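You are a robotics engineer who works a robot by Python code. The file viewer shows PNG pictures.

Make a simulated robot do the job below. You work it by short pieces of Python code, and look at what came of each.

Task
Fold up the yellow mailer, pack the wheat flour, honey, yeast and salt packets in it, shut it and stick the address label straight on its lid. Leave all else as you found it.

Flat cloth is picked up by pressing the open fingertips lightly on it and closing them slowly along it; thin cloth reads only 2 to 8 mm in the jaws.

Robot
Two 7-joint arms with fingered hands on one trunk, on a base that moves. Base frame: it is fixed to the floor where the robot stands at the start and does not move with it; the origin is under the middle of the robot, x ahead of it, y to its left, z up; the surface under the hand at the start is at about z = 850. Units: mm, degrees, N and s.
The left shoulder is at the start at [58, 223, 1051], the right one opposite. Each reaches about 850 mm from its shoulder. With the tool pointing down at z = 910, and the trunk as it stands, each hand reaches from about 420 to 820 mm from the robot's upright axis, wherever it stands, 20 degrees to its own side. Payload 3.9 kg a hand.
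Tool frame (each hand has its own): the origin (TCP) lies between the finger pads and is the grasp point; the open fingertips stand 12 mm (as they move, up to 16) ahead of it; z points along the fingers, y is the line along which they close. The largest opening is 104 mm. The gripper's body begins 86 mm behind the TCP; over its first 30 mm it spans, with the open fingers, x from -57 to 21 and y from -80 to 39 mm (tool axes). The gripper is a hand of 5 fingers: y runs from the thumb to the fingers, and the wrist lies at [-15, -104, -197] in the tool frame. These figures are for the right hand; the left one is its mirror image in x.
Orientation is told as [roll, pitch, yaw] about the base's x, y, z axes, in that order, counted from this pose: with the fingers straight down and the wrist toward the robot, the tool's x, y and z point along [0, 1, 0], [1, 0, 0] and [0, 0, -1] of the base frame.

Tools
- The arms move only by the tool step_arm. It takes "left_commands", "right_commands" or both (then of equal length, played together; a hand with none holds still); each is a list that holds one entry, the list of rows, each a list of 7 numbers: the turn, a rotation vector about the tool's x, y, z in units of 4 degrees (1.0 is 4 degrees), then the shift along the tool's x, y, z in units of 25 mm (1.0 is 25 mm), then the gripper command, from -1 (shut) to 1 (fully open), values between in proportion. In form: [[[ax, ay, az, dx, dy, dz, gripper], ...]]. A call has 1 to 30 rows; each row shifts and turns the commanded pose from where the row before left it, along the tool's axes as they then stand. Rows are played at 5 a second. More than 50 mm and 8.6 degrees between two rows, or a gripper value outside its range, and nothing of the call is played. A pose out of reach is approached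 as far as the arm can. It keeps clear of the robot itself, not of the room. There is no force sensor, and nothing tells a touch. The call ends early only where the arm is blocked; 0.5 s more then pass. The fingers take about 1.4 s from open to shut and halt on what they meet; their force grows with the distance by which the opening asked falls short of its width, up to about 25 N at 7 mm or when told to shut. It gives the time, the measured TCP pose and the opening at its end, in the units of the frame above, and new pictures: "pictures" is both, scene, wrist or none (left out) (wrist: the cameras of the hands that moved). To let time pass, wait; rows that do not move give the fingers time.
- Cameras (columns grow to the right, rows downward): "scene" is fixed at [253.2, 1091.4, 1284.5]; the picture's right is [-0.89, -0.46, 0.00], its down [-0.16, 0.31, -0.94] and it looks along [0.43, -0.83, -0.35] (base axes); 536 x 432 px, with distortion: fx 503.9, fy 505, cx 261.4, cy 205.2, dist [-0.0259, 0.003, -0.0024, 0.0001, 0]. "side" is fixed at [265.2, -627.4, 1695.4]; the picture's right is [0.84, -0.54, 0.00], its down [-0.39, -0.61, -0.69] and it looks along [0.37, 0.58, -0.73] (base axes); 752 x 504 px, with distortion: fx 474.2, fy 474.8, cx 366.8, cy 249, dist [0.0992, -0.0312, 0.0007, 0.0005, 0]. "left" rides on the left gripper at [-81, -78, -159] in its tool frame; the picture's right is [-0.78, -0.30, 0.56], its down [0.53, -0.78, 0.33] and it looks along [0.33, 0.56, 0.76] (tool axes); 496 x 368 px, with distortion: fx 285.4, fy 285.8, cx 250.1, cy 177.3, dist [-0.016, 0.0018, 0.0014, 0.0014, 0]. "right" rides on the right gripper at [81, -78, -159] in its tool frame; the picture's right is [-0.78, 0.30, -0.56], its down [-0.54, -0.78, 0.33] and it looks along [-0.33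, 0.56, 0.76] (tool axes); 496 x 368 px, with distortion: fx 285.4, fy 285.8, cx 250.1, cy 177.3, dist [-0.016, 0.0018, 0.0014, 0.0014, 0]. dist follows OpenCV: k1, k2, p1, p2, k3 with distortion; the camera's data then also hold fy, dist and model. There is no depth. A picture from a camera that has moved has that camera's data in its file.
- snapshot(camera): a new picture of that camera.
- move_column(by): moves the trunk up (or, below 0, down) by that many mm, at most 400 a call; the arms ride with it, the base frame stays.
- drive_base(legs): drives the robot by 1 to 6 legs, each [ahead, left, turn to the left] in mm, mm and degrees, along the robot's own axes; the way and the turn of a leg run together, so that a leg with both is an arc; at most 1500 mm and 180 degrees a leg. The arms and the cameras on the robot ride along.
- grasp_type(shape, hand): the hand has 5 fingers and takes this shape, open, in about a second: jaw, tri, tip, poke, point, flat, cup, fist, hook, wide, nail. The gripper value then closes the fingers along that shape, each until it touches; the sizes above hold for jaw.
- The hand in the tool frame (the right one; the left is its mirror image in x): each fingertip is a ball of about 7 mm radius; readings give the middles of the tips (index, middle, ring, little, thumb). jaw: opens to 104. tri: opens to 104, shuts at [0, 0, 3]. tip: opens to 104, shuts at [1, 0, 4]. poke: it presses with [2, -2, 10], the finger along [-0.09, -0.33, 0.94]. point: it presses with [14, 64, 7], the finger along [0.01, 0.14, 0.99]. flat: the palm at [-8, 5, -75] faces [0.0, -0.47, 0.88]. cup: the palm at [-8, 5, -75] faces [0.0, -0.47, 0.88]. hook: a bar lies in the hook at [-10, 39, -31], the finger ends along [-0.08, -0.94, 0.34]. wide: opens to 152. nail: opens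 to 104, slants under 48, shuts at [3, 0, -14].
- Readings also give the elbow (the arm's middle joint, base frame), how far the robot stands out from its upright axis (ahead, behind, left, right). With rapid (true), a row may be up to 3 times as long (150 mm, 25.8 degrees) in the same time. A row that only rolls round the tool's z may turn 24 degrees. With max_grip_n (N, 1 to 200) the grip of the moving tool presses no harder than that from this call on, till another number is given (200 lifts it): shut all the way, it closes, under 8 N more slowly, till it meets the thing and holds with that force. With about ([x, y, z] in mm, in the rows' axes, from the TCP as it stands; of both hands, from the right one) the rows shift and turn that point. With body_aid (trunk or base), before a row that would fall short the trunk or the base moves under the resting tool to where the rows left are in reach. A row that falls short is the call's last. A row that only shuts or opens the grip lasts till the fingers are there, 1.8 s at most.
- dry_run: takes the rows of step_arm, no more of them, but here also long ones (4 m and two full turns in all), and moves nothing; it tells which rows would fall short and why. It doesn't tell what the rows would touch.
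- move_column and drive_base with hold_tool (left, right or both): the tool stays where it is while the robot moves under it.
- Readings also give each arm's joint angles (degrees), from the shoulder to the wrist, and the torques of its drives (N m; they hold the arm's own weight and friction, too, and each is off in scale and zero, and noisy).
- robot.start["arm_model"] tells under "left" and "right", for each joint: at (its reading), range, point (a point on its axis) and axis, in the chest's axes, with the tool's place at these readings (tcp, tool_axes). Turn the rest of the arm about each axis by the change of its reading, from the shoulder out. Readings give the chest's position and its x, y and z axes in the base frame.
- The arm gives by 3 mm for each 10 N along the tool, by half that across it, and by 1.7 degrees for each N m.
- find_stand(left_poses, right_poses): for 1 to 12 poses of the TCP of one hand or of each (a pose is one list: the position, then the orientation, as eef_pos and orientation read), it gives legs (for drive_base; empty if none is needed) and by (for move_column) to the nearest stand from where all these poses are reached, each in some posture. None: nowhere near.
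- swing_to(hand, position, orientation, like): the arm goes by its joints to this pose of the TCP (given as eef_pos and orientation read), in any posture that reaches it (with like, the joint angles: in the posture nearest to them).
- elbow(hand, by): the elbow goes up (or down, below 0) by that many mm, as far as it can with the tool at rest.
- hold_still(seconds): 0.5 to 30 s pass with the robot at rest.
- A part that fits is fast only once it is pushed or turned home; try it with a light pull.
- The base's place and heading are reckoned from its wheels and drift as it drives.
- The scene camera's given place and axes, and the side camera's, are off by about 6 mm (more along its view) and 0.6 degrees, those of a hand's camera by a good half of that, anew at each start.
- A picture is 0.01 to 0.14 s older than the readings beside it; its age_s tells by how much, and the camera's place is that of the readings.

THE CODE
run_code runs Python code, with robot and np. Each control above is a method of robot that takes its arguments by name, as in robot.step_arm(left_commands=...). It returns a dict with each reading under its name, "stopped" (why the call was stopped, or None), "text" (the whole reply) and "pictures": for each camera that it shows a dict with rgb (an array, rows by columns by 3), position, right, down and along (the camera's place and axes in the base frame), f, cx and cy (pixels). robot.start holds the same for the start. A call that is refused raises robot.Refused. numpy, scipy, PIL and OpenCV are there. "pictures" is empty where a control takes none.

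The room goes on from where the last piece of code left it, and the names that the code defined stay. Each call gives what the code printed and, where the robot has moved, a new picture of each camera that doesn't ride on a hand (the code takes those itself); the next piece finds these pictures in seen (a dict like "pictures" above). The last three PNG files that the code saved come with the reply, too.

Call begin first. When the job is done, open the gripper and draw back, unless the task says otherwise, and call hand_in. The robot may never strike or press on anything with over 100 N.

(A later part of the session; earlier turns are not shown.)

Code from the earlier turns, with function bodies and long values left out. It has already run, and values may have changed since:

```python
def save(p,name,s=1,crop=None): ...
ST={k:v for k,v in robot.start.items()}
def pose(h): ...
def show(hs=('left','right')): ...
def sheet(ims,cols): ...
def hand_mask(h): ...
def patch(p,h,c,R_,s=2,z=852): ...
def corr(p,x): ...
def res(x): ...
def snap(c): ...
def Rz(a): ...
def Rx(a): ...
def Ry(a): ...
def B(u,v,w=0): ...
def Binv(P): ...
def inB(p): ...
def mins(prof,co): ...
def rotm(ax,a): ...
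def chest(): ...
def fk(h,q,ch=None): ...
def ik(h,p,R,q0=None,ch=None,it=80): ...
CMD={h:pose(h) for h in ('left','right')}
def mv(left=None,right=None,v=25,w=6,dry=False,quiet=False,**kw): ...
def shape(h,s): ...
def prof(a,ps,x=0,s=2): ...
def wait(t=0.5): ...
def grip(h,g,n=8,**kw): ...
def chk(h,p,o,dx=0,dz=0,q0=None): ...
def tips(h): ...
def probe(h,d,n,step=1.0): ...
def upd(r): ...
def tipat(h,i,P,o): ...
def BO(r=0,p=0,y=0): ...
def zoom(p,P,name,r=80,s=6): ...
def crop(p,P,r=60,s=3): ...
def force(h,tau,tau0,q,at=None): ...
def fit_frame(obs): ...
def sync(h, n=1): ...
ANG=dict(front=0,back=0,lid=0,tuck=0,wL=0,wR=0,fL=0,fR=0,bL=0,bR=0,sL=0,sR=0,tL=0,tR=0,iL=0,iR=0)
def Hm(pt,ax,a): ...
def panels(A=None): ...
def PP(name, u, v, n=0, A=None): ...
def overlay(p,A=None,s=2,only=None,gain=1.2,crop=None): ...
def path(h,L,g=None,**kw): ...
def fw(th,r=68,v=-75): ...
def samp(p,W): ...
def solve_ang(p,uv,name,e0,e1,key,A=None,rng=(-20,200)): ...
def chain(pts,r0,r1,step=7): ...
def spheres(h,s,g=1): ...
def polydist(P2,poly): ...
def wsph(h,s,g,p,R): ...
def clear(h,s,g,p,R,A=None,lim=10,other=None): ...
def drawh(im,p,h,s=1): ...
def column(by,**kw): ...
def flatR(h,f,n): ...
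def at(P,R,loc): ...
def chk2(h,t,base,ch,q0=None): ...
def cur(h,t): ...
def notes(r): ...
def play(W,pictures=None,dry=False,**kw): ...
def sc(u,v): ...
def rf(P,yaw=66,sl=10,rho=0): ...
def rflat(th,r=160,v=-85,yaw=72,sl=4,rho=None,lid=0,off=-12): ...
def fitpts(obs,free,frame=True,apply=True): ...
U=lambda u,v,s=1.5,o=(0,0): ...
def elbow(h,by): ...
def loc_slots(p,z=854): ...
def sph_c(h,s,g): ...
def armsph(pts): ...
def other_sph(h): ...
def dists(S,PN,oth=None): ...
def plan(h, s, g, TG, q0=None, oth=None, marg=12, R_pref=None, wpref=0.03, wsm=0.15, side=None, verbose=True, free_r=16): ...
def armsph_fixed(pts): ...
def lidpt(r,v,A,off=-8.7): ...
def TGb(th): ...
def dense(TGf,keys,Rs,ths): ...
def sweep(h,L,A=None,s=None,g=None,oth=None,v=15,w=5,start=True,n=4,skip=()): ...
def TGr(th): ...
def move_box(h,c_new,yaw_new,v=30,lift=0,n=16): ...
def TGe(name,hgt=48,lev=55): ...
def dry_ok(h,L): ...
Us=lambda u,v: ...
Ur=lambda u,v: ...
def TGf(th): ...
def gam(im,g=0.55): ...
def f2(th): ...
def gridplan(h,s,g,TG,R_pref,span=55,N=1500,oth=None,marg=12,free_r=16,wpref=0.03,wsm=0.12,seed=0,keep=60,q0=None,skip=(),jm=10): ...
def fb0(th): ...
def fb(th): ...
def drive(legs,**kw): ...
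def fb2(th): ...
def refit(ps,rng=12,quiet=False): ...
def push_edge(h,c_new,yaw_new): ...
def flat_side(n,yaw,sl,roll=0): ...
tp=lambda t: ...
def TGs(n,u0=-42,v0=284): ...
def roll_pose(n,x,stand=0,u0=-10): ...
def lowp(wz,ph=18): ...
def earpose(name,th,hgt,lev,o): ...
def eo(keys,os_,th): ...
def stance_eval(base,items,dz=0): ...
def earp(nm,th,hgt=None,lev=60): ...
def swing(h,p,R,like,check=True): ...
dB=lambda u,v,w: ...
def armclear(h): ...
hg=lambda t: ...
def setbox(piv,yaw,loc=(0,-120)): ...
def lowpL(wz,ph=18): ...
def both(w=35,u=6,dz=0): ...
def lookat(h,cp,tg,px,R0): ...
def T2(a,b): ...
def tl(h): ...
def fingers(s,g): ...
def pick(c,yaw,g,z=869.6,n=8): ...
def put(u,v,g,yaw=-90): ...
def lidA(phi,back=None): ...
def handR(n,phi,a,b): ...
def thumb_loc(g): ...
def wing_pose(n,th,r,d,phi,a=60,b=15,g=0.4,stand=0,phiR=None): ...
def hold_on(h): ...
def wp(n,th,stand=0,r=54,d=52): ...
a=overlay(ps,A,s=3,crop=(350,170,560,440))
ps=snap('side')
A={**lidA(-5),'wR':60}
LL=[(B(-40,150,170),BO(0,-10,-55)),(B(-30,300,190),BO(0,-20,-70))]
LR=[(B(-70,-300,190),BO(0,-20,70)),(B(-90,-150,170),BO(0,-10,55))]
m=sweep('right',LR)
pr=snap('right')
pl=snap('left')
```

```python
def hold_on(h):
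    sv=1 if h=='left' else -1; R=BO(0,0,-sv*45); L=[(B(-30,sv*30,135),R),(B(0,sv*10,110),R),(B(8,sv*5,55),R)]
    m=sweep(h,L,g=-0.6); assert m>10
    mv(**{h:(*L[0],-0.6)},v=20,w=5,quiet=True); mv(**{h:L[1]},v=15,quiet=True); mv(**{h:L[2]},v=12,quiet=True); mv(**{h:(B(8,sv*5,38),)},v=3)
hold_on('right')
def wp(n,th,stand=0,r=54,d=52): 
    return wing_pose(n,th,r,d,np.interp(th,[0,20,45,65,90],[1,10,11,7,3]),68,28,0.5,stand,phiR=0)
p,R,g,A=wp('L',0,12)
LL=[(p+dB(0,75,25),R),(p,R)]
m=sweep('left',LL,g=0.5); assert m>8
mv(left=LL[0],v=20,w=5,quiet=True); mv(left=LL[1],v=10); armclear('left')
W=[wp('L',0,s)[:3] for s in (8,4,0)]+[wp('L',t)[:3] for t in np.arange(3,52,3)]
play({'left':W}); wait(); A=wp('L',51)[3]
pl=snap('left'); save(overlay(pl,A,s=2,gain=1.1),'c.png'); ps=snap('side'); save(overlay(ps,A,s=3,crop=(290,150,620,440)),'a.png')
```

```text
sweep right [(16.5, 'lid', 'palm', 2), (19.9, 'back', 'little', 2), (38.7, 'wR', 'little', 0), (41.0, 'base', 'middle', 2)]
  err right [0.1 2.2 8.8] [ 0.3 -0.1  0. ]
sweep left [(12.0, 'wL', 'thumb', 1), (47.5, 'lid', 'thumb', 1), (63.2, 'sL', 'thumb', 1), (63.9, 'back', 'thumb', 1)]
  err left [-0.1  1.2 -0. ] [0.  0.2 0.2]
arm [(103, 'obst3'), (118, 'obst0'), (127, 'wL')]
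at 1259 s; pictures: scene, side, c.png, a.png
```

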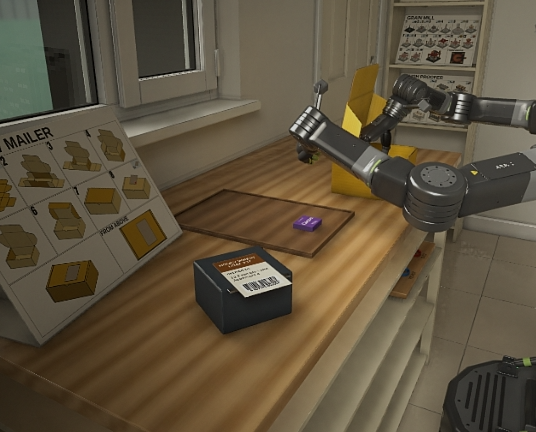

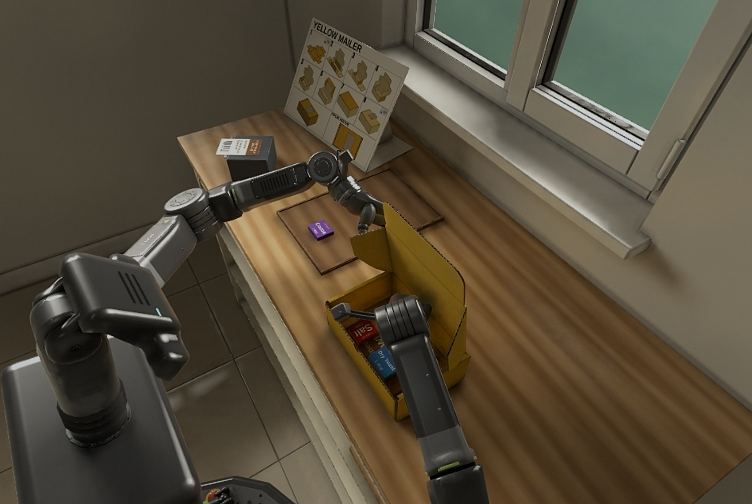

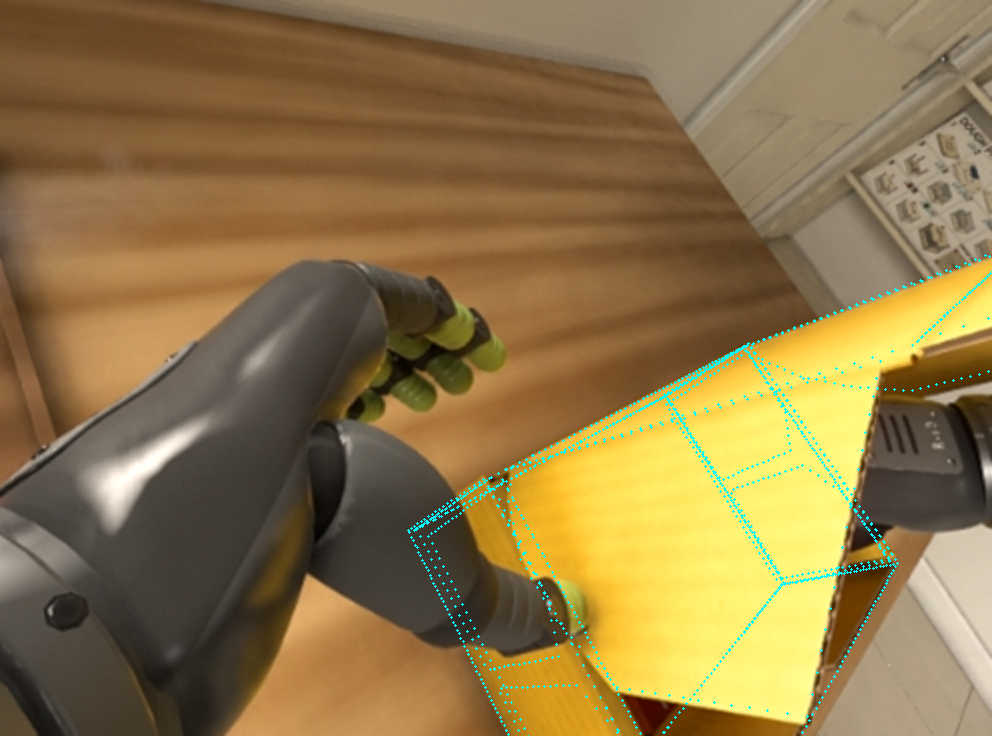

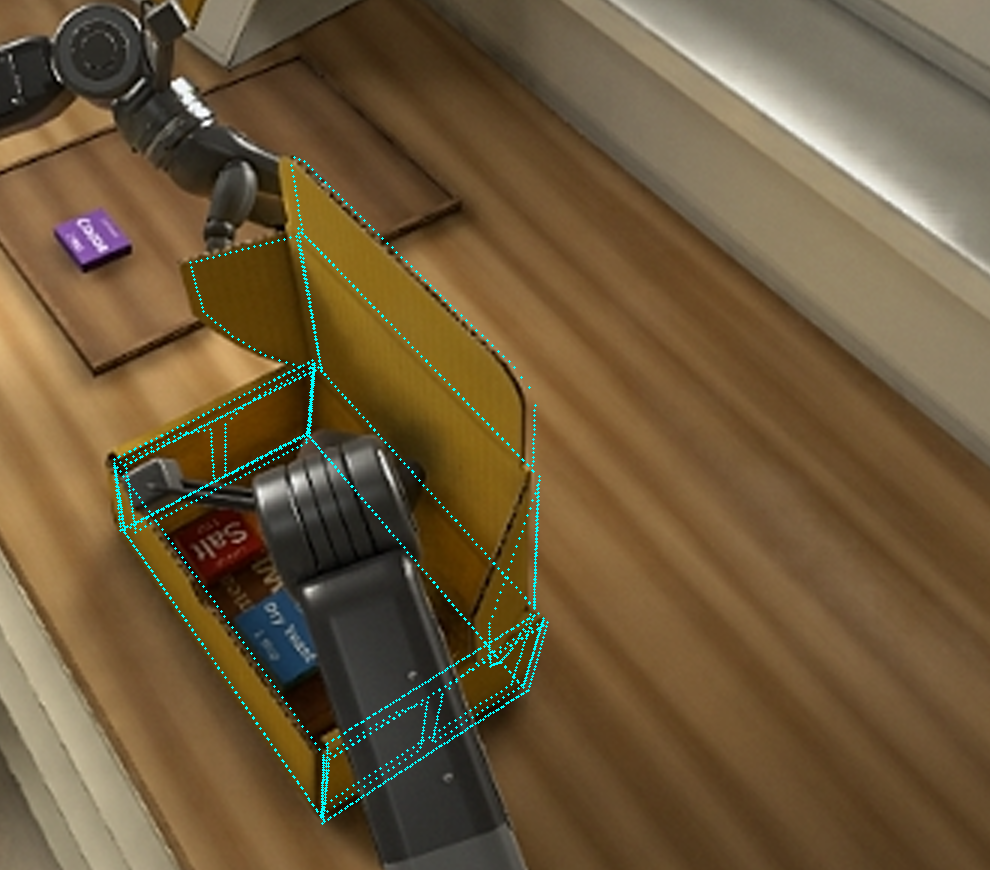

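```python
play({'left':[wp('L',t)[:3] for t in np.arange(54,97,3)]}); wait()
play({'left':[wing_pose('L',t,54,52,2,68,28,0.5,0,phiR=0)[:3] for t in np.arange(90,39,-6)]})
ANG.update(wL=60,lid=6)
mv(left=(CMD['left'][0]+dB(0,70,30),),v=15,quiet=True)
mv(right=(B(8,-5,60),),v=5,quiet=True); mv(right=(B(-10,-20,120),),v=15,quiet=True); mv(right=(B(-90,-60,170),BO(0,-10,45)),v=15,quiet=True)
LL=[(B(-70,300,200),BO(0,-20,-70))]
m=sweep('left',LL); assert m>15
mv(left=LL[0],v=20,w=6,quiet=True)
pr=snap('right'); save(overlay(pr,s=2,gain=1.2),'b.png'); pl=snap('left'); save(overlay(pl,s=2,gain=1.2),'c.png')
```

```text
sweep left [(70.8, 'wL', 'index', 0), (86.4, 'lid', 'index', 0)]
at 1275 s; pictures: scene, side, b.png, c.png
```

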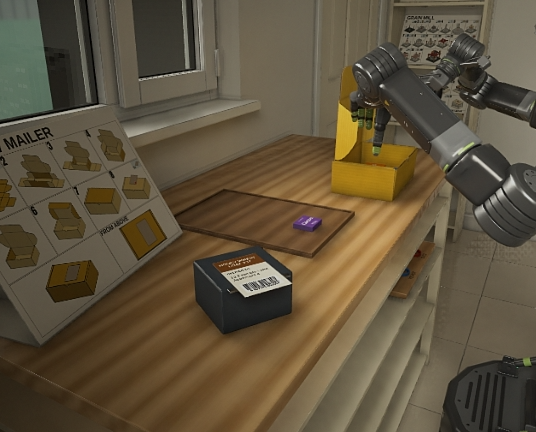

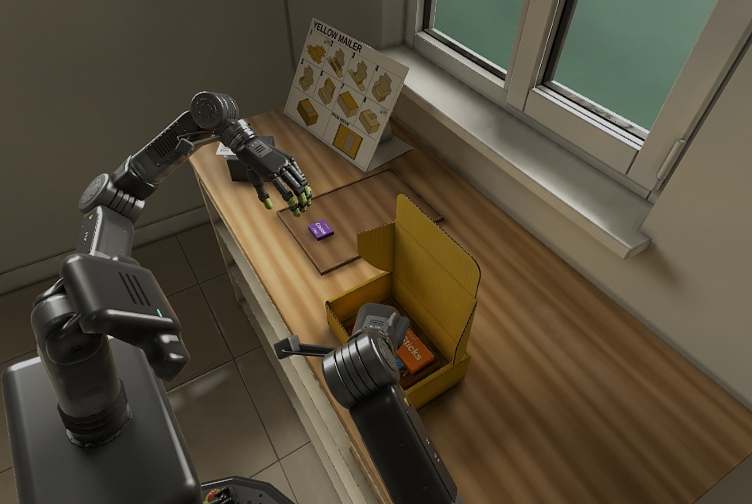

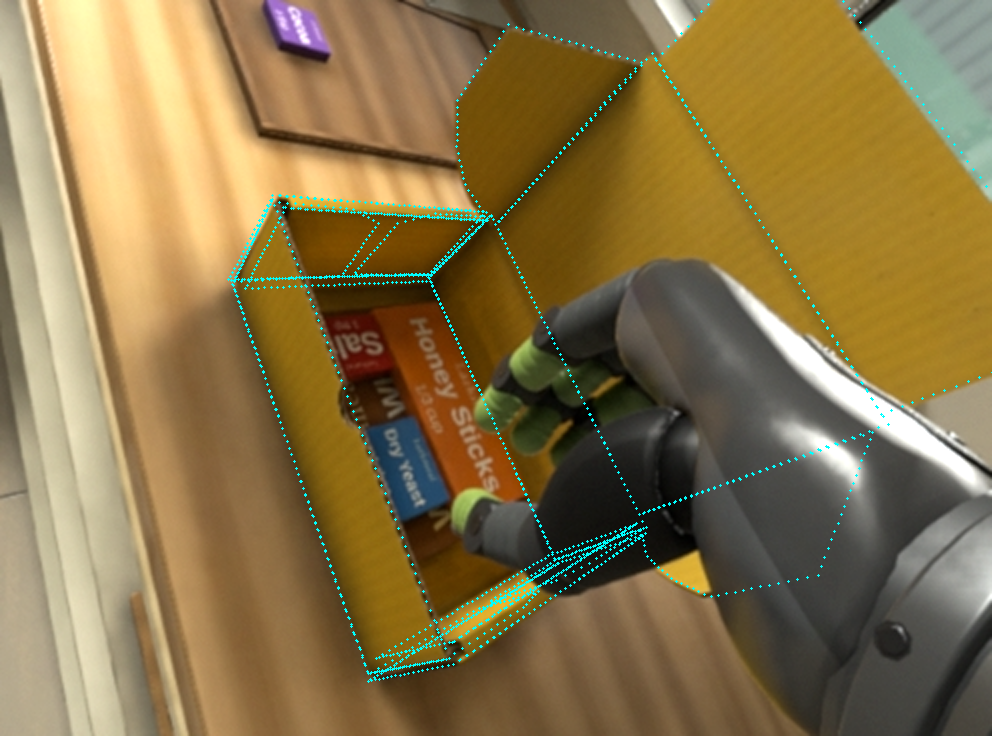

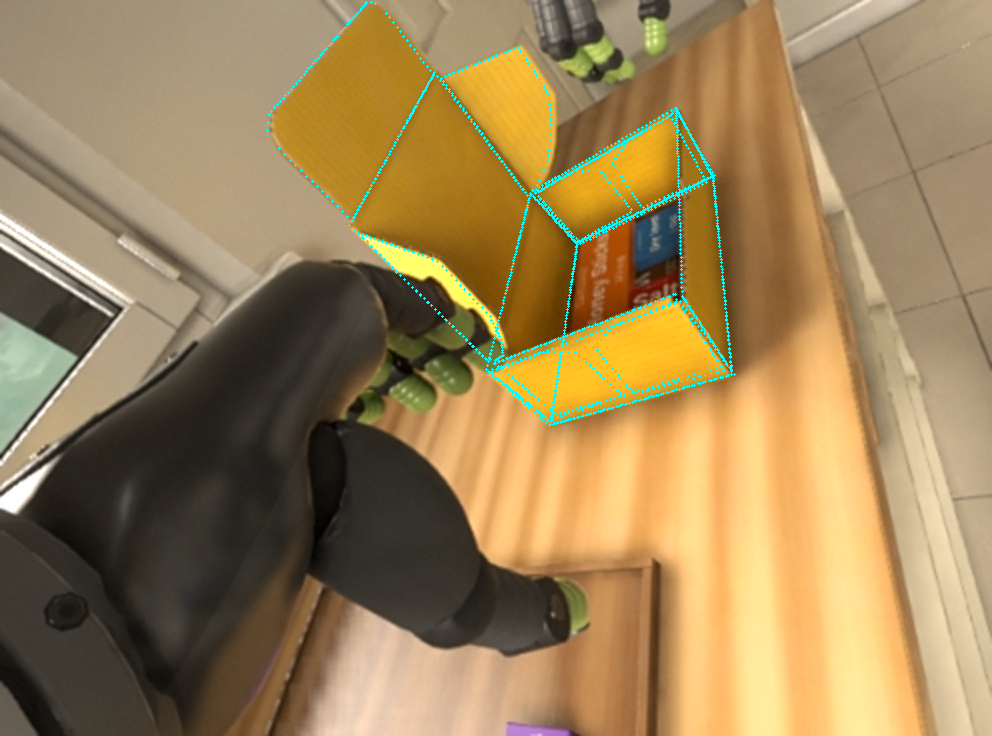

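```python
def lidax(phi):
    f=np.radians(phi); return np.array([-np.sin(f),0,np.cos(f)]),np.array([-np.cos(f),0,-np.sin(f)])
def sup_pose(r,phi,stand=0,v=5,yaw=30,up=12):
    A=lidA(phi); P=PP('lid',161.5+r,v,8.7+stand,A)
    f=np.array([np.cos(np.radians(yaw))*np.cos(np.radians(up)),-np.sin(np.radians(yaw))*np.cos(np.radians(up)),np.sin(np.radians(up))])
    R=flatR('left',f,[0,0,-1.]); return P-R@np.array([12,106,-19.]),R
def tuck_pose(th,phi,stand=0,s=58,v=-15,att=24):
    A={**lidA(phi),'tuck':th}; P=PP('tuck',315+s,v,-8.7-stand,A); er,N=lidax(phi+np.interp(th,[0,105],[12,92]))
    f=np.array([0,1.,0])*np.cos(np.radians(att))+N*np.sin(np.radians(att)); R=flatR('right',f,N); return P-R@np.array([-12,106,-19.]),R,A
rs=lambda th: np.interp(th,[0,55,95],[138,138,108])
bs=ST['robot x, y, heading']
for base in ([72,-226,0],[30,-226,0]):
  print(base)
  for th in (0,30,60,85,105):
    pS=sup_pose(rs(th),10); pT=tuck_pose(th,10)
    print(th,chk2('left',pS,base,chest(),[80,40,-50,110,60,-50,30])); print('  ',chk2('right',pT[:2],base,chest(),[90,40,-50,70,110,-70,0]))
    if base[0]==72: print('     ',clear('left','flat',1,*pS,pT[2],12,other=('right','flat',1,*pT[:2])),clear('right','flat',1,*pT[:2],pT[2],8))
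```

```text
[72, -226, 0]
0 l [ 573. -197.  987.] e0/0 m9 q[ 83.  42. -60. 135.  28. -68.  60.] elb[384. 201. 958.] wr[ 402.  -80. 1071.]
   r [ 614. -346. 1146.] e50/27 m0 q[ 117.    4.  -39.    2.  123. -115.   -8.] elb[ 449. -463. 1129.] wr[ 742. -492. 1201.]
      [(-1.7, 'lid', 'ring'), (0.0, 'lid', 'middle'), (8.7, 'lid', 'little'), (9.1, 'tuck', 'middle'), (9.8, 'tuck', 'ring')] [(0.0, 'tuck', 'middle'), (0.9, 'tuck', 'index')]
30 l [ 573. -197.  987.] e0/0 m9 q[ 83.  42. -60. 135.  28. -68.  60.] elb[384. 201. 958.] wr[ 402.  -80. 1071.]
   r [ 586. -346. 1126.] e53/16 m0 q[ 118.    8.  -53.   15.  123. -115.  -27.] elb[ 446. -479. 1133.] wr[ 725. -474. 1253.]
      [(-1.7, 'lid', 'ring'), (0.0, 'lid', 'middle'), (8.7, 'lid', 'little'), (9.1, 'tuck', 'middle'), (9.8, 'tuck', 'ring')] [(-0.0, 'tuck', 'middle'), (3.5, 'tuck', 'index'), (6.1, 'tuck', 'ring')]
60 l [ 574. -197.  983.] e0/0 m9 q[ 82.  42. -60. 135.  27. -68.  60.] elb[383. 200. 954.] wr[ 403.  -80. 1067.]
   r [ 571. -346. 1095.] e0/0 m8 q[ 114.   26.  -63.   58.  130. -107.  -28.] elb[ 429. -581. 1102.] wr[ 656. -464. 1264.]
      [(-1.7, 'lid', 'ring'), (0.0, 'lid', 'middle'), (8.7, 'lid', 'little')] [(-0.0, 'tuck', 'middle'), (3.6, 'tuck', 'ring'), (6.1, 'tuck', 'index')]
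85 l [ 577. -197.  965.] e0/0 m9 q[ 77.  41. -59. 135.  24. -67.  58.] elb[377. 198. 931.] wr[ 406.  -80. 1049.]
   r [ 572. -346. 1064.] e0/0 m22 q[111.  36. -62.  79. 121. -93. -33.] elb[ 407. -628. 1083.] wr[ 597. -464. 1253.]
      [(-1.7, 'lid', 'ring'), (-0.0, 'lid', 'middle'), (8.7, 'lid', 'little')] [(0.0, 'tuck', 'middle'), (1.5, 'tuck', 'ring'), (7.4, 'tuck', 'little')]
105 l [ 578. -197.  957.] e0/0 m9 q[ 75.  41. -58. 135.  22. -67.  57.] elb[374. 197. 923.] wr[ 408.  -80. 1042.]
   r [ 581. -346. 1042.] e0/0 m32 q[107.  42. -61.  92. 112. -83. -37.] elb[ 391. -655. 1064.] wr[ 556. -463. 1230.]
      [(-1.7, 'lid', 'ring'), (-0.0, 'lid', 'middle'), (4.2, 'tuck', 'index'), (5.5, 'tuck', 'middle'), (6.6, 'tuck', 'ring'), (8.1, 'tuck', 'palm'), (8.7, 'lid', 'little'), (9.1, 'tuck', 'little'), (22.1, 'other middle', 'index')] [(-0.2, 'tuck', 'ring'), (-0.0, 'tuck', 'middle'), (3.6, 'tuck', 'little')]
[30, -226, 0]
0 l [ 573. -197.  987.] e0/0 m17 q[ 81.  39. -58. 127.  29. -63.  54.] elb[346. 191. 946.] wr[ 402.  -80. 1071.]
   r [ 614. -346. 1146.] e43/27 m0 q[ 116.    5.  -41.    2.  123. -115.  -10.] elb[ 407. -466. 1127.] wr[ 700. -499. 1199.]
30 l [ 573. -197.  987.] e0/0 m17 q[ 81.  39. -58. 127.  29. -63.  54.] elb[346. 191. 946.] wr[ 402.  -80. 1071.]
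   r [ 586. -346. 1126.] e35/20 m0 q[ 121.    4.  -50.    2.  114. -115.  -35.] elb[ 399. -455. 1152.] wr[ 685. -482. 1249.]
60 l [ 574. -197.  983.] e0/0 m17 q[ 80.  39. -57. 127.  28. -63.  53.] elb[345. 190. 943.] wr[ 403.  -80. 1067.]
   r [ 571. -346. 1095.] e0/0 m2 q[ 117.   18.  -65.   38.  125. -113.  -38.] elb[ 399. -533. 1120.] wr[ 656. -464. 1264.]
85 l [ 577. -197.  965.] e0/0 m18 q[ 76.  39. -56. 126.  25. -62.  52.] elb[340. 188. 924.] wr[ 406.  -80. 1049.]
   r [ 572. -346. 1064.] e0/0 m19 q[112.  30. -64.  66. 119. -96. -40.] elb[ 380. -600. 1092.] wr[ 597. -464. 1253.]
105 l [ 578. -197.  957.] e0/0 m18 q[ 74.  39. -56. 126.  24. -61.  52.] elb[337. 187. 917.] wr[ 408.  -80. 1042.]
   r [ 581. -346. 1042.] e0/0 m30 q[108.  37. -62.  82. 110. -85. -43.] elb[ 365. -633. 1067.] wr[ 556. -463. 1230.]
at 1275 s; pictures: none, as the robot has not moved
```

```python
def tuck_pose(th,phi,stand=0,s=58,v=-25,g=0.6):
    A={**lidA(phi),'tuck':th}; P=PP('tuck',315+s,v,-8.7-stand,A)
    R=handR('R',np.interp(th,[0,105],[0,62]),np.interp(th,[0,105],[70,62]),np.interp(th,[0,105],[12,15])); return P-R@thumb_loc(g),R,A
def sup_pose(r,phi,stand=0,v=5,yaw=35,up=14):
    A=lidA(phi); P=PP('lid',161.5+r,v,10.4+stand,A)
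    f=np.array([np.cos(np.radians(yaw))*np.cos(np.radians(up)),-np.sin(np.radians(yaw))*np.cos(np.radians(up)),np.sin(np.radians(up))])
    R=flatR('left',f,[0,0,-1.]); return P-R@np.array([12,106,-19.]),R
for base in ([72,-226,0],):
  for th in (0,30,60,85,105):
    pS=sup_pose(rs(th),10,v=-10); pT=tuck_pose(th,10)
    print(th,chk2('left',pS,base,chest(),[80,40,-50,110,60,-50,30])); print('  ',chk2('right',pT[:2],base,chest(),[90,40,-50,70,110,-70,0]))
    print('     ',clear('left','flat',1,*pS,pT[2],9,other=('right','jaw',0.6,*pT[:2])),clear('right','jaw',0.6,*pT[:2],pT[2],12))
```

```text
0 l [ 576. -208.  984.] e0/0 m11 q[ 77.  41. -56. 133.  28. -62.  53.] elb[378. 198. 933.] wr[ 414.  -75. 1061.]
   r [ 691. -238. 1142.] e0/0 m42 q[ 89.  19. -31.  69.  98. -68.  52.] elb[ 446. -548.  977.] wr[ 659. -457. 1174.]
      [(-1.8, 'lid', 'ring'), (1.7, 'lid', 'middle'), (5.6, 'lid', 'little')] [(0.1, 'tuck', 'thumb')]
30 l [ 576. -208.  984.] e0/0 m11 q[ 77.  41. -56. 133.  28. -62.  53.] elb[378. 198. 933.] wr[ 414.  -75. 1061.]
   r [ 660. -236. 1147.] e0/0 m44 q[ 85.  21. -29.  79.  97. -64.  41.] elb[ 439. -559.  960.] wr[ 627. -456. 1174.]
      [(-1.8, 'lid', 'ring'), (1.7, 'lid', 'middle'), (5.6, 'lid', 'little')] [(0.2, 'tuck', 'thumb')]
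60 l [ 577. -208.  981.] e0/0 m11 q[ 76.  41. -56. 133.  28. -61.  53.] elb[377. 197. 929.] wr[ 415.  -75. 1058.]
   r [ 633. -234. 1138.] e0/0 m46 q[ 81.  23. -27.  88.  96. -60.  29.] elb[ 430. -568.  938.] wr[ 599. -454. 1161.]
      [(-1.8, 'lid', 'ring'), (1.7, 'lid', 'middle'), (5.6, 'lid', 'little')] [(0.2, 'tuck', 'thumb')]
85 l [ 580. -208.  962.] e0/0 m11 q[ 72.  40. -55. 133.  25. -60.  51.] elb[370. 195. 910.] wr[ 418.  -75. 1039.]
   r [ 619. -232. 1122.] e0/0 m46 q[ 77.  23. -26.  94.  95. -57.  16.] elb[ 421. -573.  918.] wr[ 583. -452. 1144.]
      [(-1.8, 'lid', 'ring'), (1.7, 'lid', 'middle'), (5.6, 'lid', 'little')] [(0.2, 'tuck', 'thumb')]
105 l [ 581. -208.  955.] e0/0 m11 q[ 70.  40. -54. 133.  24. -59.  51.] elb[367. 194. 903.] wr[ 419.  -75. 1032.]
   r [ 614. -231. 1107.] e0/0 m46 q[ 73.  23. -25.  97.  95. -56.   4.] elb[ 414. -572.  902.] wr[ 575. -450. 1128.]
      [(-1.8, 'lid', 'ring'), (1.7, 'lid', 'middle'), (5.6, 'lid', 'little'), (6.6, 'tuck', 'index'), (8.8, 'tuck', 'middle'), (22.8, 'other thumb', 'index')] [(0.2, 'tuck', 'thumb')]
at 1275 s; pictures: none, as the robot has not moved
```

```python
mv(right=(B(-90,-280,190),BO(0,-15,65),0.6),v=20,quiet=True)
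column(70)
for h in CMD: CMD[h]=pose(h)
shape('left','flat')
pS=sup_pose(138,10,v=-10); 
LL=[(pS[0]+dB(-70,120,40),pS[1]),(pS[0]+dB(-50,30,0),pS[1]),(pS[0]+dB(-8,0,0),pS[1])]
for t in LL: print(cur('left',t))
sweep('left',LL)
p,R,A=tuck_pose(0,3,14)
LR=[(p+dB(0,-170,0),R),(p,R)]
for t in LR: print(cur('right',t))
sweep('right',LR); show()
```

```text
left moved [-0.5  3.2 71.2]
right moved [-0.2 -0.2 70.6]
[70.8, -227.1, 1109.7] [0.9948, -0.0009, -0.1018] [-225.0, 166.0] [514.0, 405.0, 568.0, 584.0]
l [ 507.  -88. 1024.] e0/0 m1 q[ 31.  59. -17. 143.  45. -48.  32.] elb[204. 271. 956.] wr[ 345.   46. 1101.]
l [ 526. -178.  984.] e0/0 m5 q[ 39.  38. -36. 139.  22. -58.  35.] elb[268. 188. 892.] wr[ 364.  -44. 1061.]
l [ 568. -208.  984.] e0/0 m15 q[ 45.  32. -41. 129.  21. -57.  34.] elb[302. 156. 894.] wr[ 406.  -75. 1061.]
sweep left [(26.2, 'lid', 'ring', 2), (31.0, 'tuck', 'ring', 2), (40.1, 'wL', 'little', 1), (83.4, 'front', 'wrist', 2)]
r [ 732. -408. 1145.] e0/0 m25 q[ 90.  21. -18.  27.  98. -88.  17.] elb[ 416. -563. 1091.] wr[ 700. -627. 1176.]
r [ 733. -238. 1145.] e0/0 m33 q[ 83.  10. -26.  45.  96. -71.  31.] elb[ 428. -502. 1052.] wr[ 701. -457. 1176.]
sweep right [(12.9, 'tuck', 'thumb', 1), (53.4, 'lid', 'thumb', 1), (60.4, 'wR', 'thumb', 1)]
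left [523.5, 75.0, 1120.9] [-0.5, -20.1, -70.3] w 95.8 J [70.8, 57.7, -17.5, 90.6, 114.6, -95.9, -32.3] elb [279.7, 266.7, 1045.8]
right [500.3, -507.3, 1111.3] [0.1, -15.1, 64.6] w 83.4 J [69.7, 61.8, -19.6, 102.0, 111.8, -91.2, -22.2] elb [263.9, -736.5, 1050.5]
t 1280.8 stopped None
at 1281 s; pictures: scene, side
```

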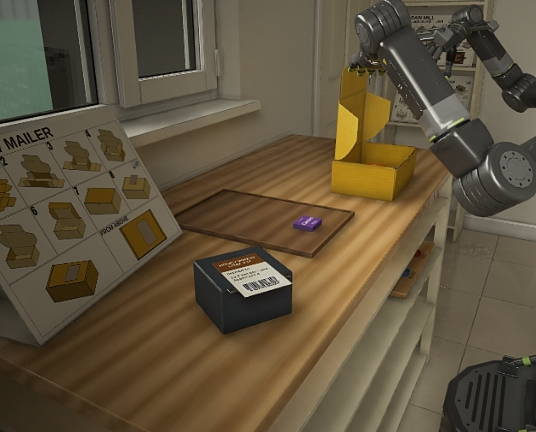

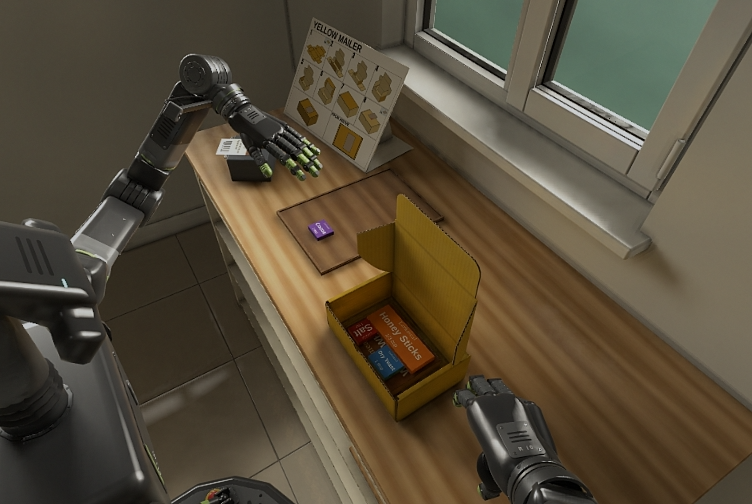

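```python
LL=[sup_pose(170,10,85,v=210,yaw=70,up=0),sup_pose(145,10,70,v=70,yaw=60,up=8),sup_pose(138,10,30,v=5,yaw=45),sup_pose(138,10,0,v=-10)]
for t in LL: print(cur('left',t))
m=sweep('left',LL); assert m>10
for t in LL[:3]: mv(left=t,v=18,w=4,quiet=True)
mv(left=LL[3],v=8,w=3); armclear('left')
mv(right=LR[0],v=20,w=5,quiet=True); mv(right=LR[1],v=15); armclear('right'); show()
pr=snap('right'); save(overlay(pr,s=2,gain=1.2),'b.png'); pl=snap('left'); save(overlay(pl,s=2,gain=1.2),'c.png')
```

```text
l [ 509.   60. 1020.] e0/0 m34 q[ 37.  60.  -1. 102. 117. -81. -44.] elb[213. 278. 976.] wr[ 461.  239. 1145.]
l [520. -97. 986.] e0/0 m21 q[ 34.  51. -16. 123.  90. -52. -19.] elb[229. 245. 930.] wr[ 434.   84. 1085.]
l [ 553. -183.  979.] e0/0 m16 q[ 40.  39. -33. 128.  42. -46.  17.] elb[272. 192. 899.] wr[ 416.  -23. 1056.]
l [ 576. -208.  984.] e0/0 m16 q[ 45.  31. -41. 128.  21. -56.  33.] elb[305. 154. 895.] wr[ 414.  -75. 1061.]
sweep left [(13.0, 'wL', 'little', 1), (18.3, 'lid', 'ring', 3), (24.5, 'tuck', 'ring', 3), (79.7, 'front', 'wrist', 3)]
  err left [-1.9  0.8 -1.6] [0.3 0.1 0.1]
arm [(69, 'obst3'), (118, 'front'), (119, 'sL')]
  err right [-0.7  2.1  1.1] [ 0.1 -0.1  0.2]
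arm [(86, 'tuck'), (86, 'wR'), (103, 'lid')]
left [575.8, -206.7, 984.3] [0.2, -41.7, -35.4] w 0.0 J [37.6, 21.1, -30.0, 128.2, 23.4, -61.9, 18.2] elb [285.5, 100.3, 848.8]
right [732.1, -235.9, 1145.7] [78.8, 3.9, 19.5] w 83.4 J [84.5, 14.2, -35.7, 47.9, 105.7, -66.1, 31.8] elb [425.0, -518.7, 1058.2]
t 1296.6 stopped None
at 1297 s; pictures: scene, side, b.png, c.png
```

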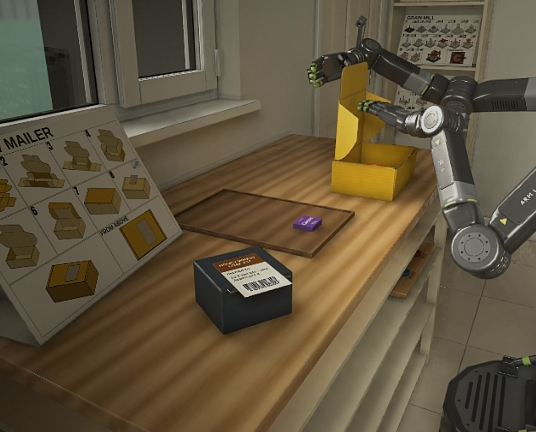

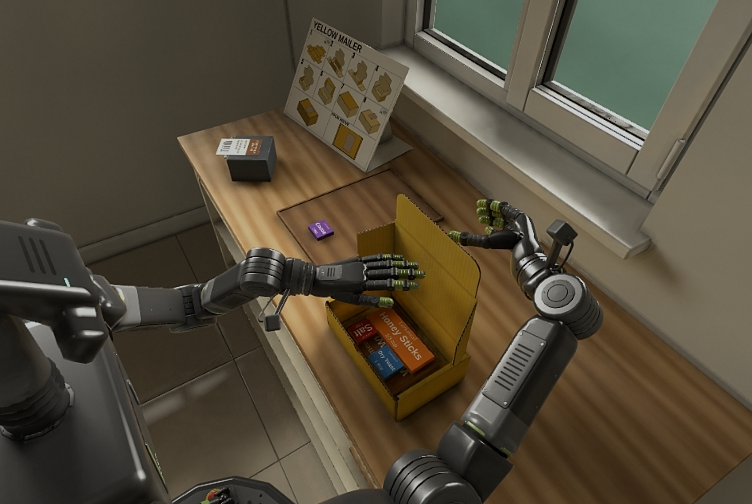

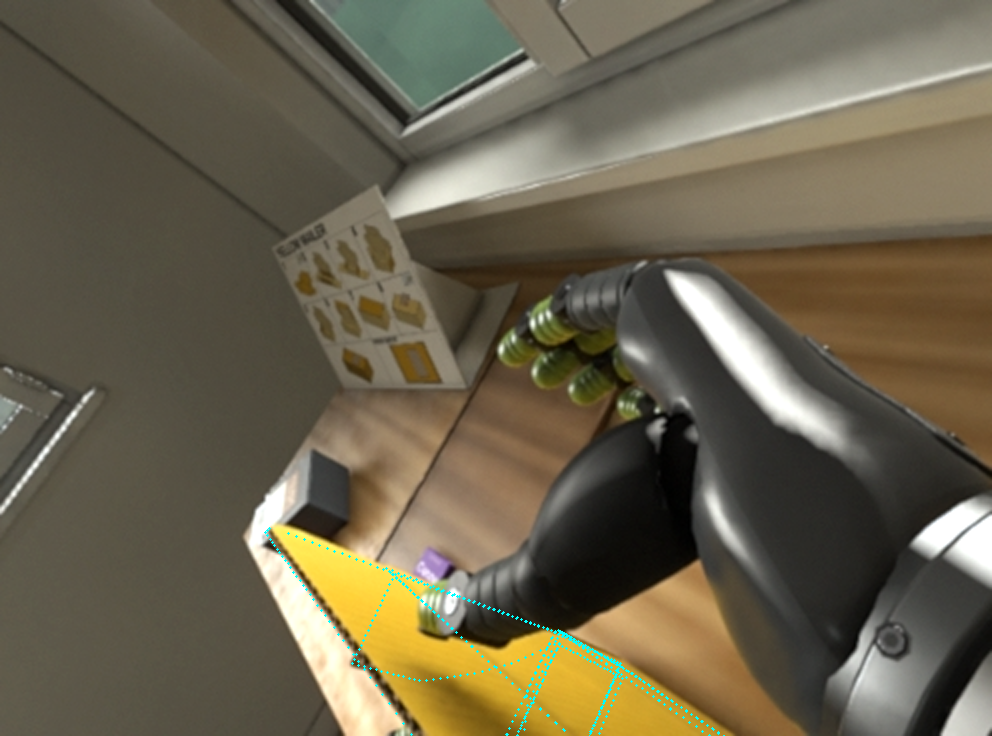

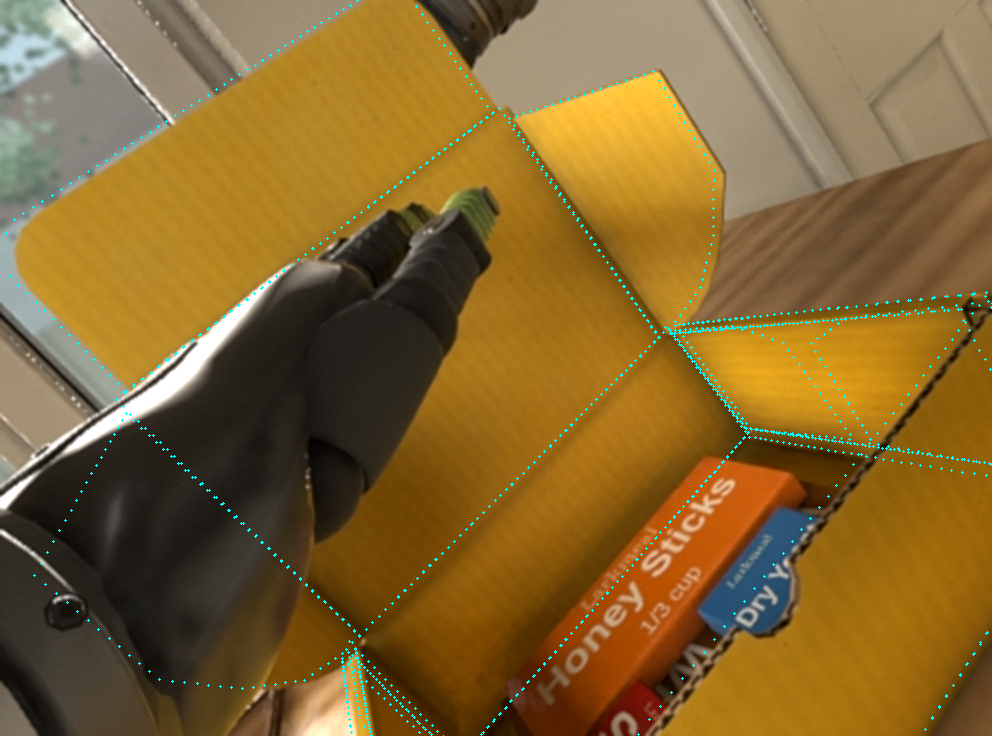

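```python
W=[(*tuck_pose(0,3,s)[:2],0.6) for s in (9,4,0)]+[(*tuck_pose(0,f)[:2],0.6) for f in (4.5,6,7.5,9,10)]+[(*tuck_pose(t,10)[:2],0.6) for t in np.arange(3,55,3)]
play({'right':W}); wait(); A=tuck_pose(54,10)[2]
pr=snap('right'); save(overlay(pr,A,s=2,gain=1.2),'b.png'); pl=snap('left'); save(overlay(pl,A,s=2,gain=1.2),'c.png'); pc=snap('scene'); save(overlay(pc,A,s=5,crop=(290,40,470,220)),'a.png')
```

```text
at 1303 s; pictures: scene, side, b.png, c.png, a.png
```

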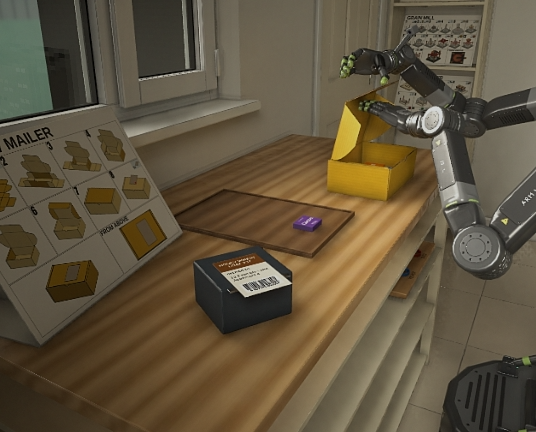

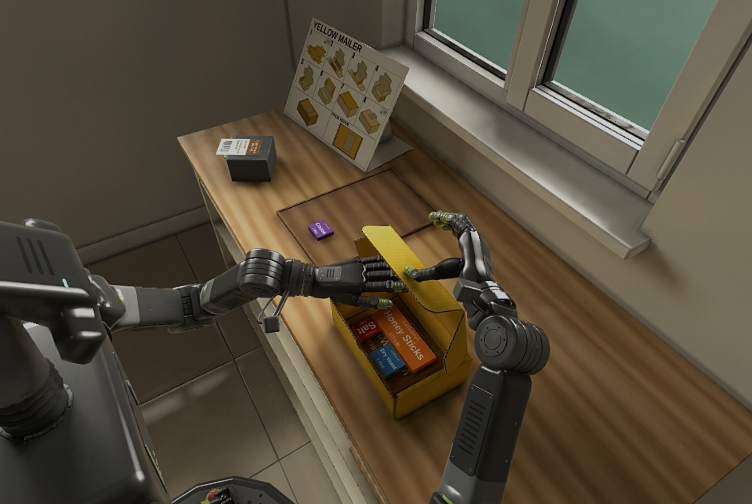

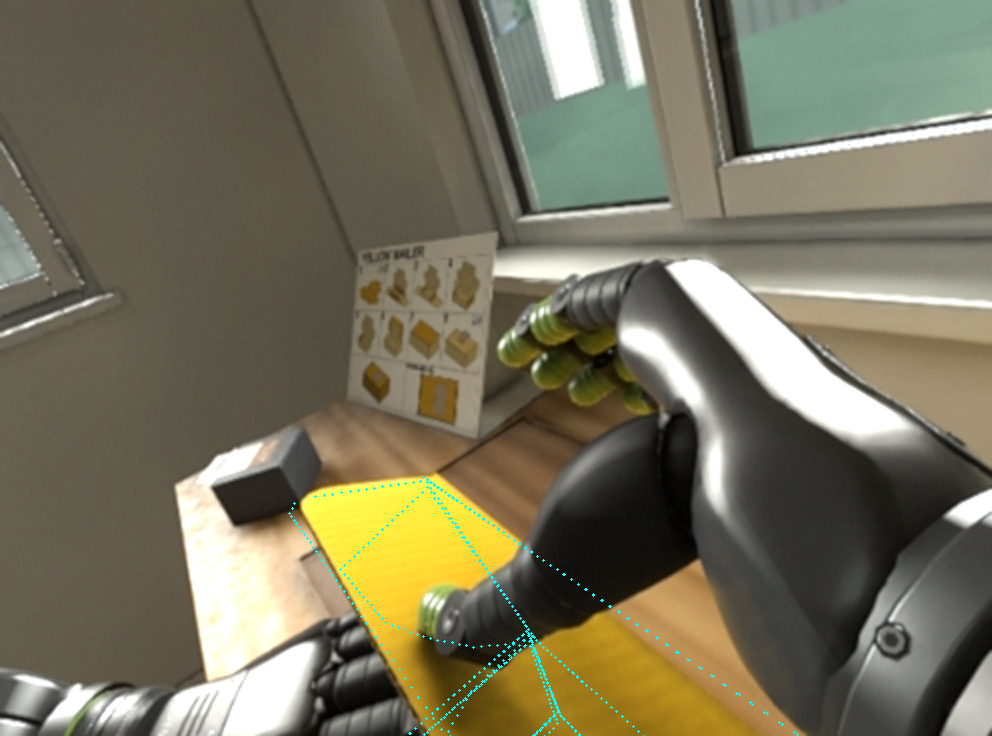

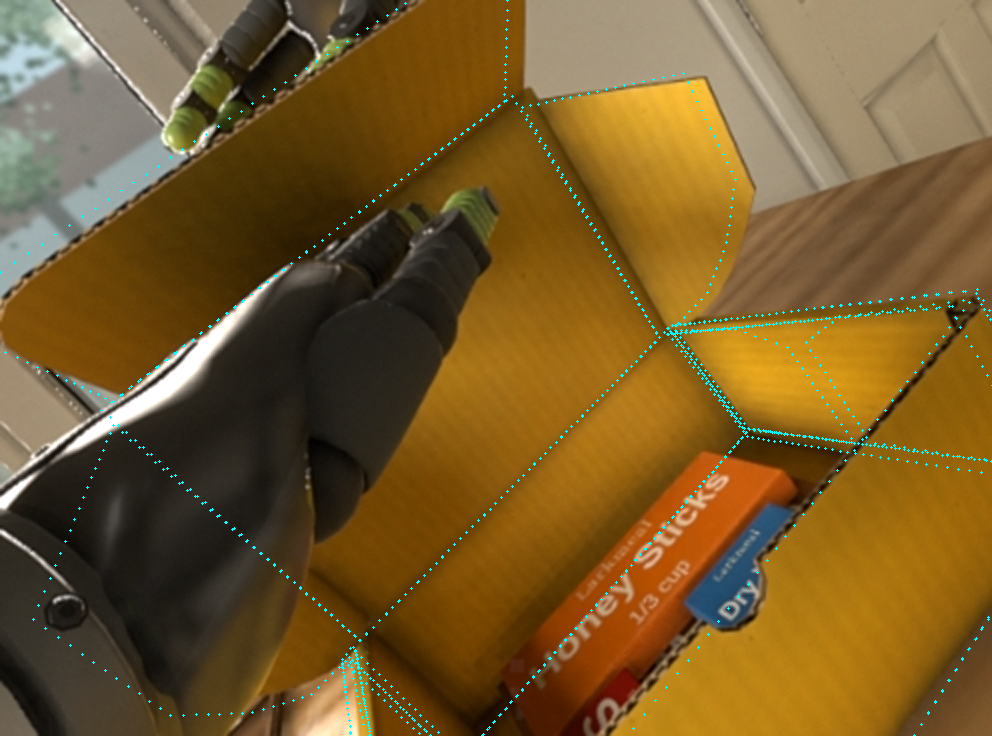

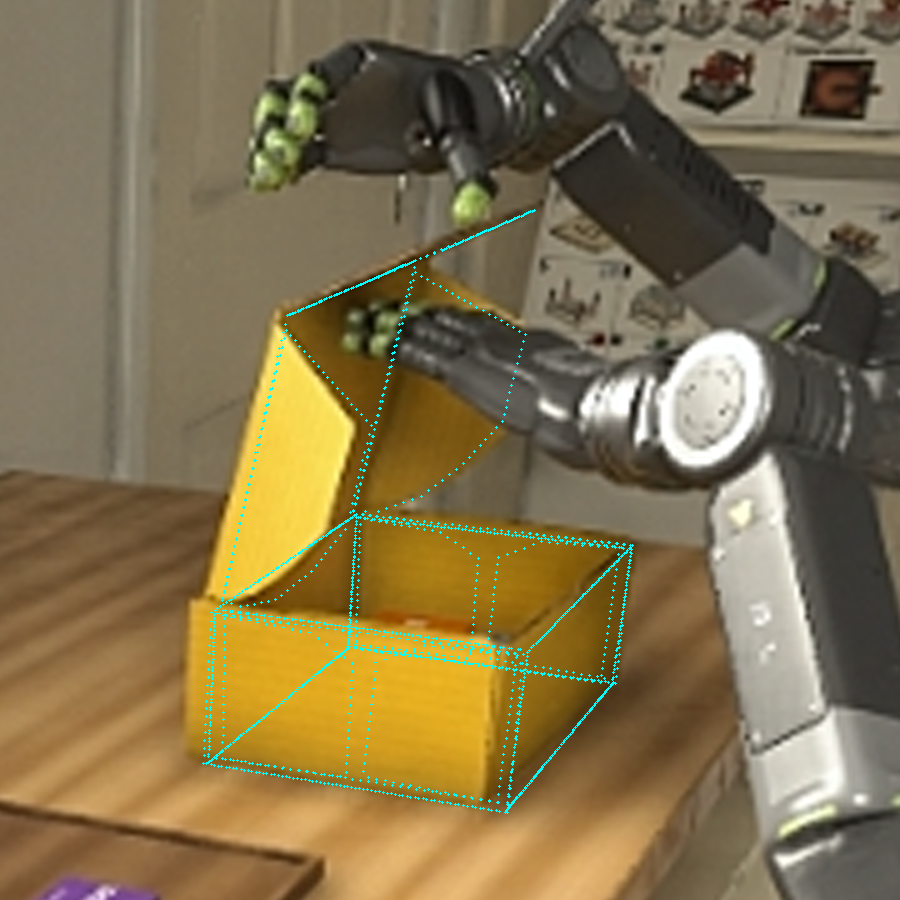

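```python
ANG.update(A)
S5=lambda u,v: U(u,v,5,(290,40))
obs=[(pc,S5(487,798),'base',(-80.5,124.7,-1.3)),(pc,S5(186,756),'base',(80.5,124.7,-1.3)),(pc,S5(630,545),'front',(-161.5,-120)),(pc,S5(277,314),'lid',(315,111.5)),(pc,S5(355,425),'wL',(283,185)),(pl,U(529,88,2),'lid',(315,-111.5)),(pl,U(706,76,2),'wR',(283,-185)),(pl,U(756,188,2),'wR',(231,-185)),(pl,U(978,298,2),'front',(-161.5,-120)),(pl,U(667,331,2),'lid',(161.5,-111.5)),(pl,U(362,625,2),'lid',(161.5,111.5))]
fitpts(obs,['lid','wL','wR'])
print(ANG)
save(overlay(pc,s=5,crop=(290,40,470,220)),'a.png'); save(overlay(pl,s=2,gain=1.2),'c.png')
```

```text
frame [ 595.4 -227.3  851.5] -3.2 {'lid': np.float64(14.4), 'wL': np.float64(56.3), 'wR': np.float64(63.4)} res [3.3 1.  0.9 2.9 2.3 1.9 0.1 1.9 0.5 0.6 2. ]
{'front': np.float64(87.98452285959078), 'back': 89.5, 'lid': np.float64(14.388406887148271), 'tuck': 54, 'wL': np.float64(56.29463788398757), 'wR': np.float64(63.35514609440605), 'fL': 90, 'fR': 90, 'bL': 90, 'bR': 90, 'sL': 90, 'sR': 90, 'tL': 90, 'tR': 90, 'iL': 90, 'iR': 90}
at 1303 s; pictures: a.png, c.png
```

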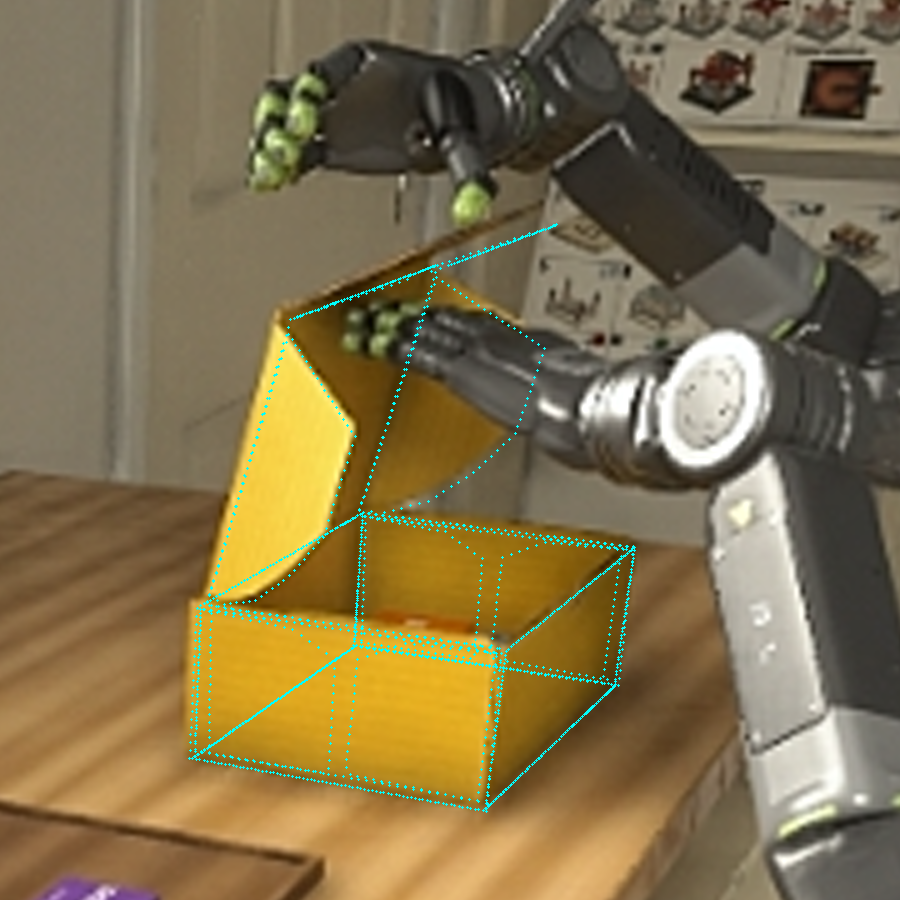

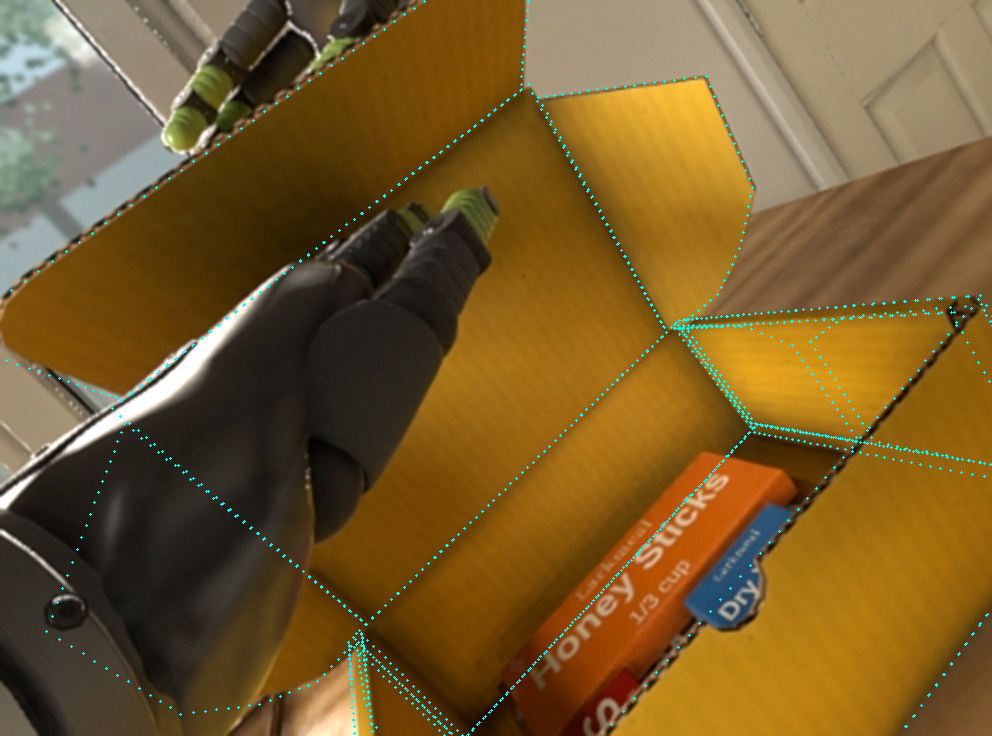

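```python
rs=lambda th: np.interp(th,[0,54,95],[138,138,102])
print(sup_pose(138,13.5,v=-10)[0]-CMD['left'][0], tuck_pose(52,13.5)[0]-CMD['right'][0])
for th in (75,90,105):
    pS=sup_pose(rs(th),13.5,v=-10); pT=tuck_pose(th,13.5); print(th,clear('left','flat',1,*pS,pT[2],10),clear('right','jaw',0.6,*pT[:2],pT[2],12))
ths=np.arange(54,106,3)
play({'right':[(*tuck_pose(t,13.5)[:2],0.6) for t in ths],'left':[(*sup_pose(rs(t),13.5,v=-10),1) for t in ths]}); wait(); A=tuck_pose(105,13.5)[2]
armclear('right'); armclear('left')
pr=snap('right'); save(overlay(pr,A,s=2,gain=1.2),'b.png'); pl=snap('left'); save(overlay(pl,A,s=2,gain=1.2),'c.png'); pc=snap('scene'); save(overlay(pc,A,s=5,crop=(290,40,470,220)),'a.png')
```

```text
[-3.42946236  0.24782359 -2.33831164] [-6.27278161 -2.81280395 -3.98241877]
75 [(-1.7, 'lid', 'ring'), (1.7, 'lid', 'middle'), (6.1, 'lid', 'little')] [(0.2, 'tuck', 'thumb')]
90 [(-1.7, 'lid', 'ring'), (1.7, 'lid', 'middle'), (6.1, 'lid', 'little')] [(0.2, 'tuck', 'thumb')]
105 [(-1.7, 'lid', 'ring'), (1.7, 'lid', 'middle'), (6.1, 'lid', 'little'), (8.6, 'tuck', 'index')] [(0.2, 'tuck', 'thumb')]
arm [(58, 'obst3'), (79, 'wR'), (94, 'tuck')]
arm [(68, 'obst3'), (101, 'front'), (101, 'sL')]
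at 1308 s; pictures: scene, side, b.png, c.png, a.png
```

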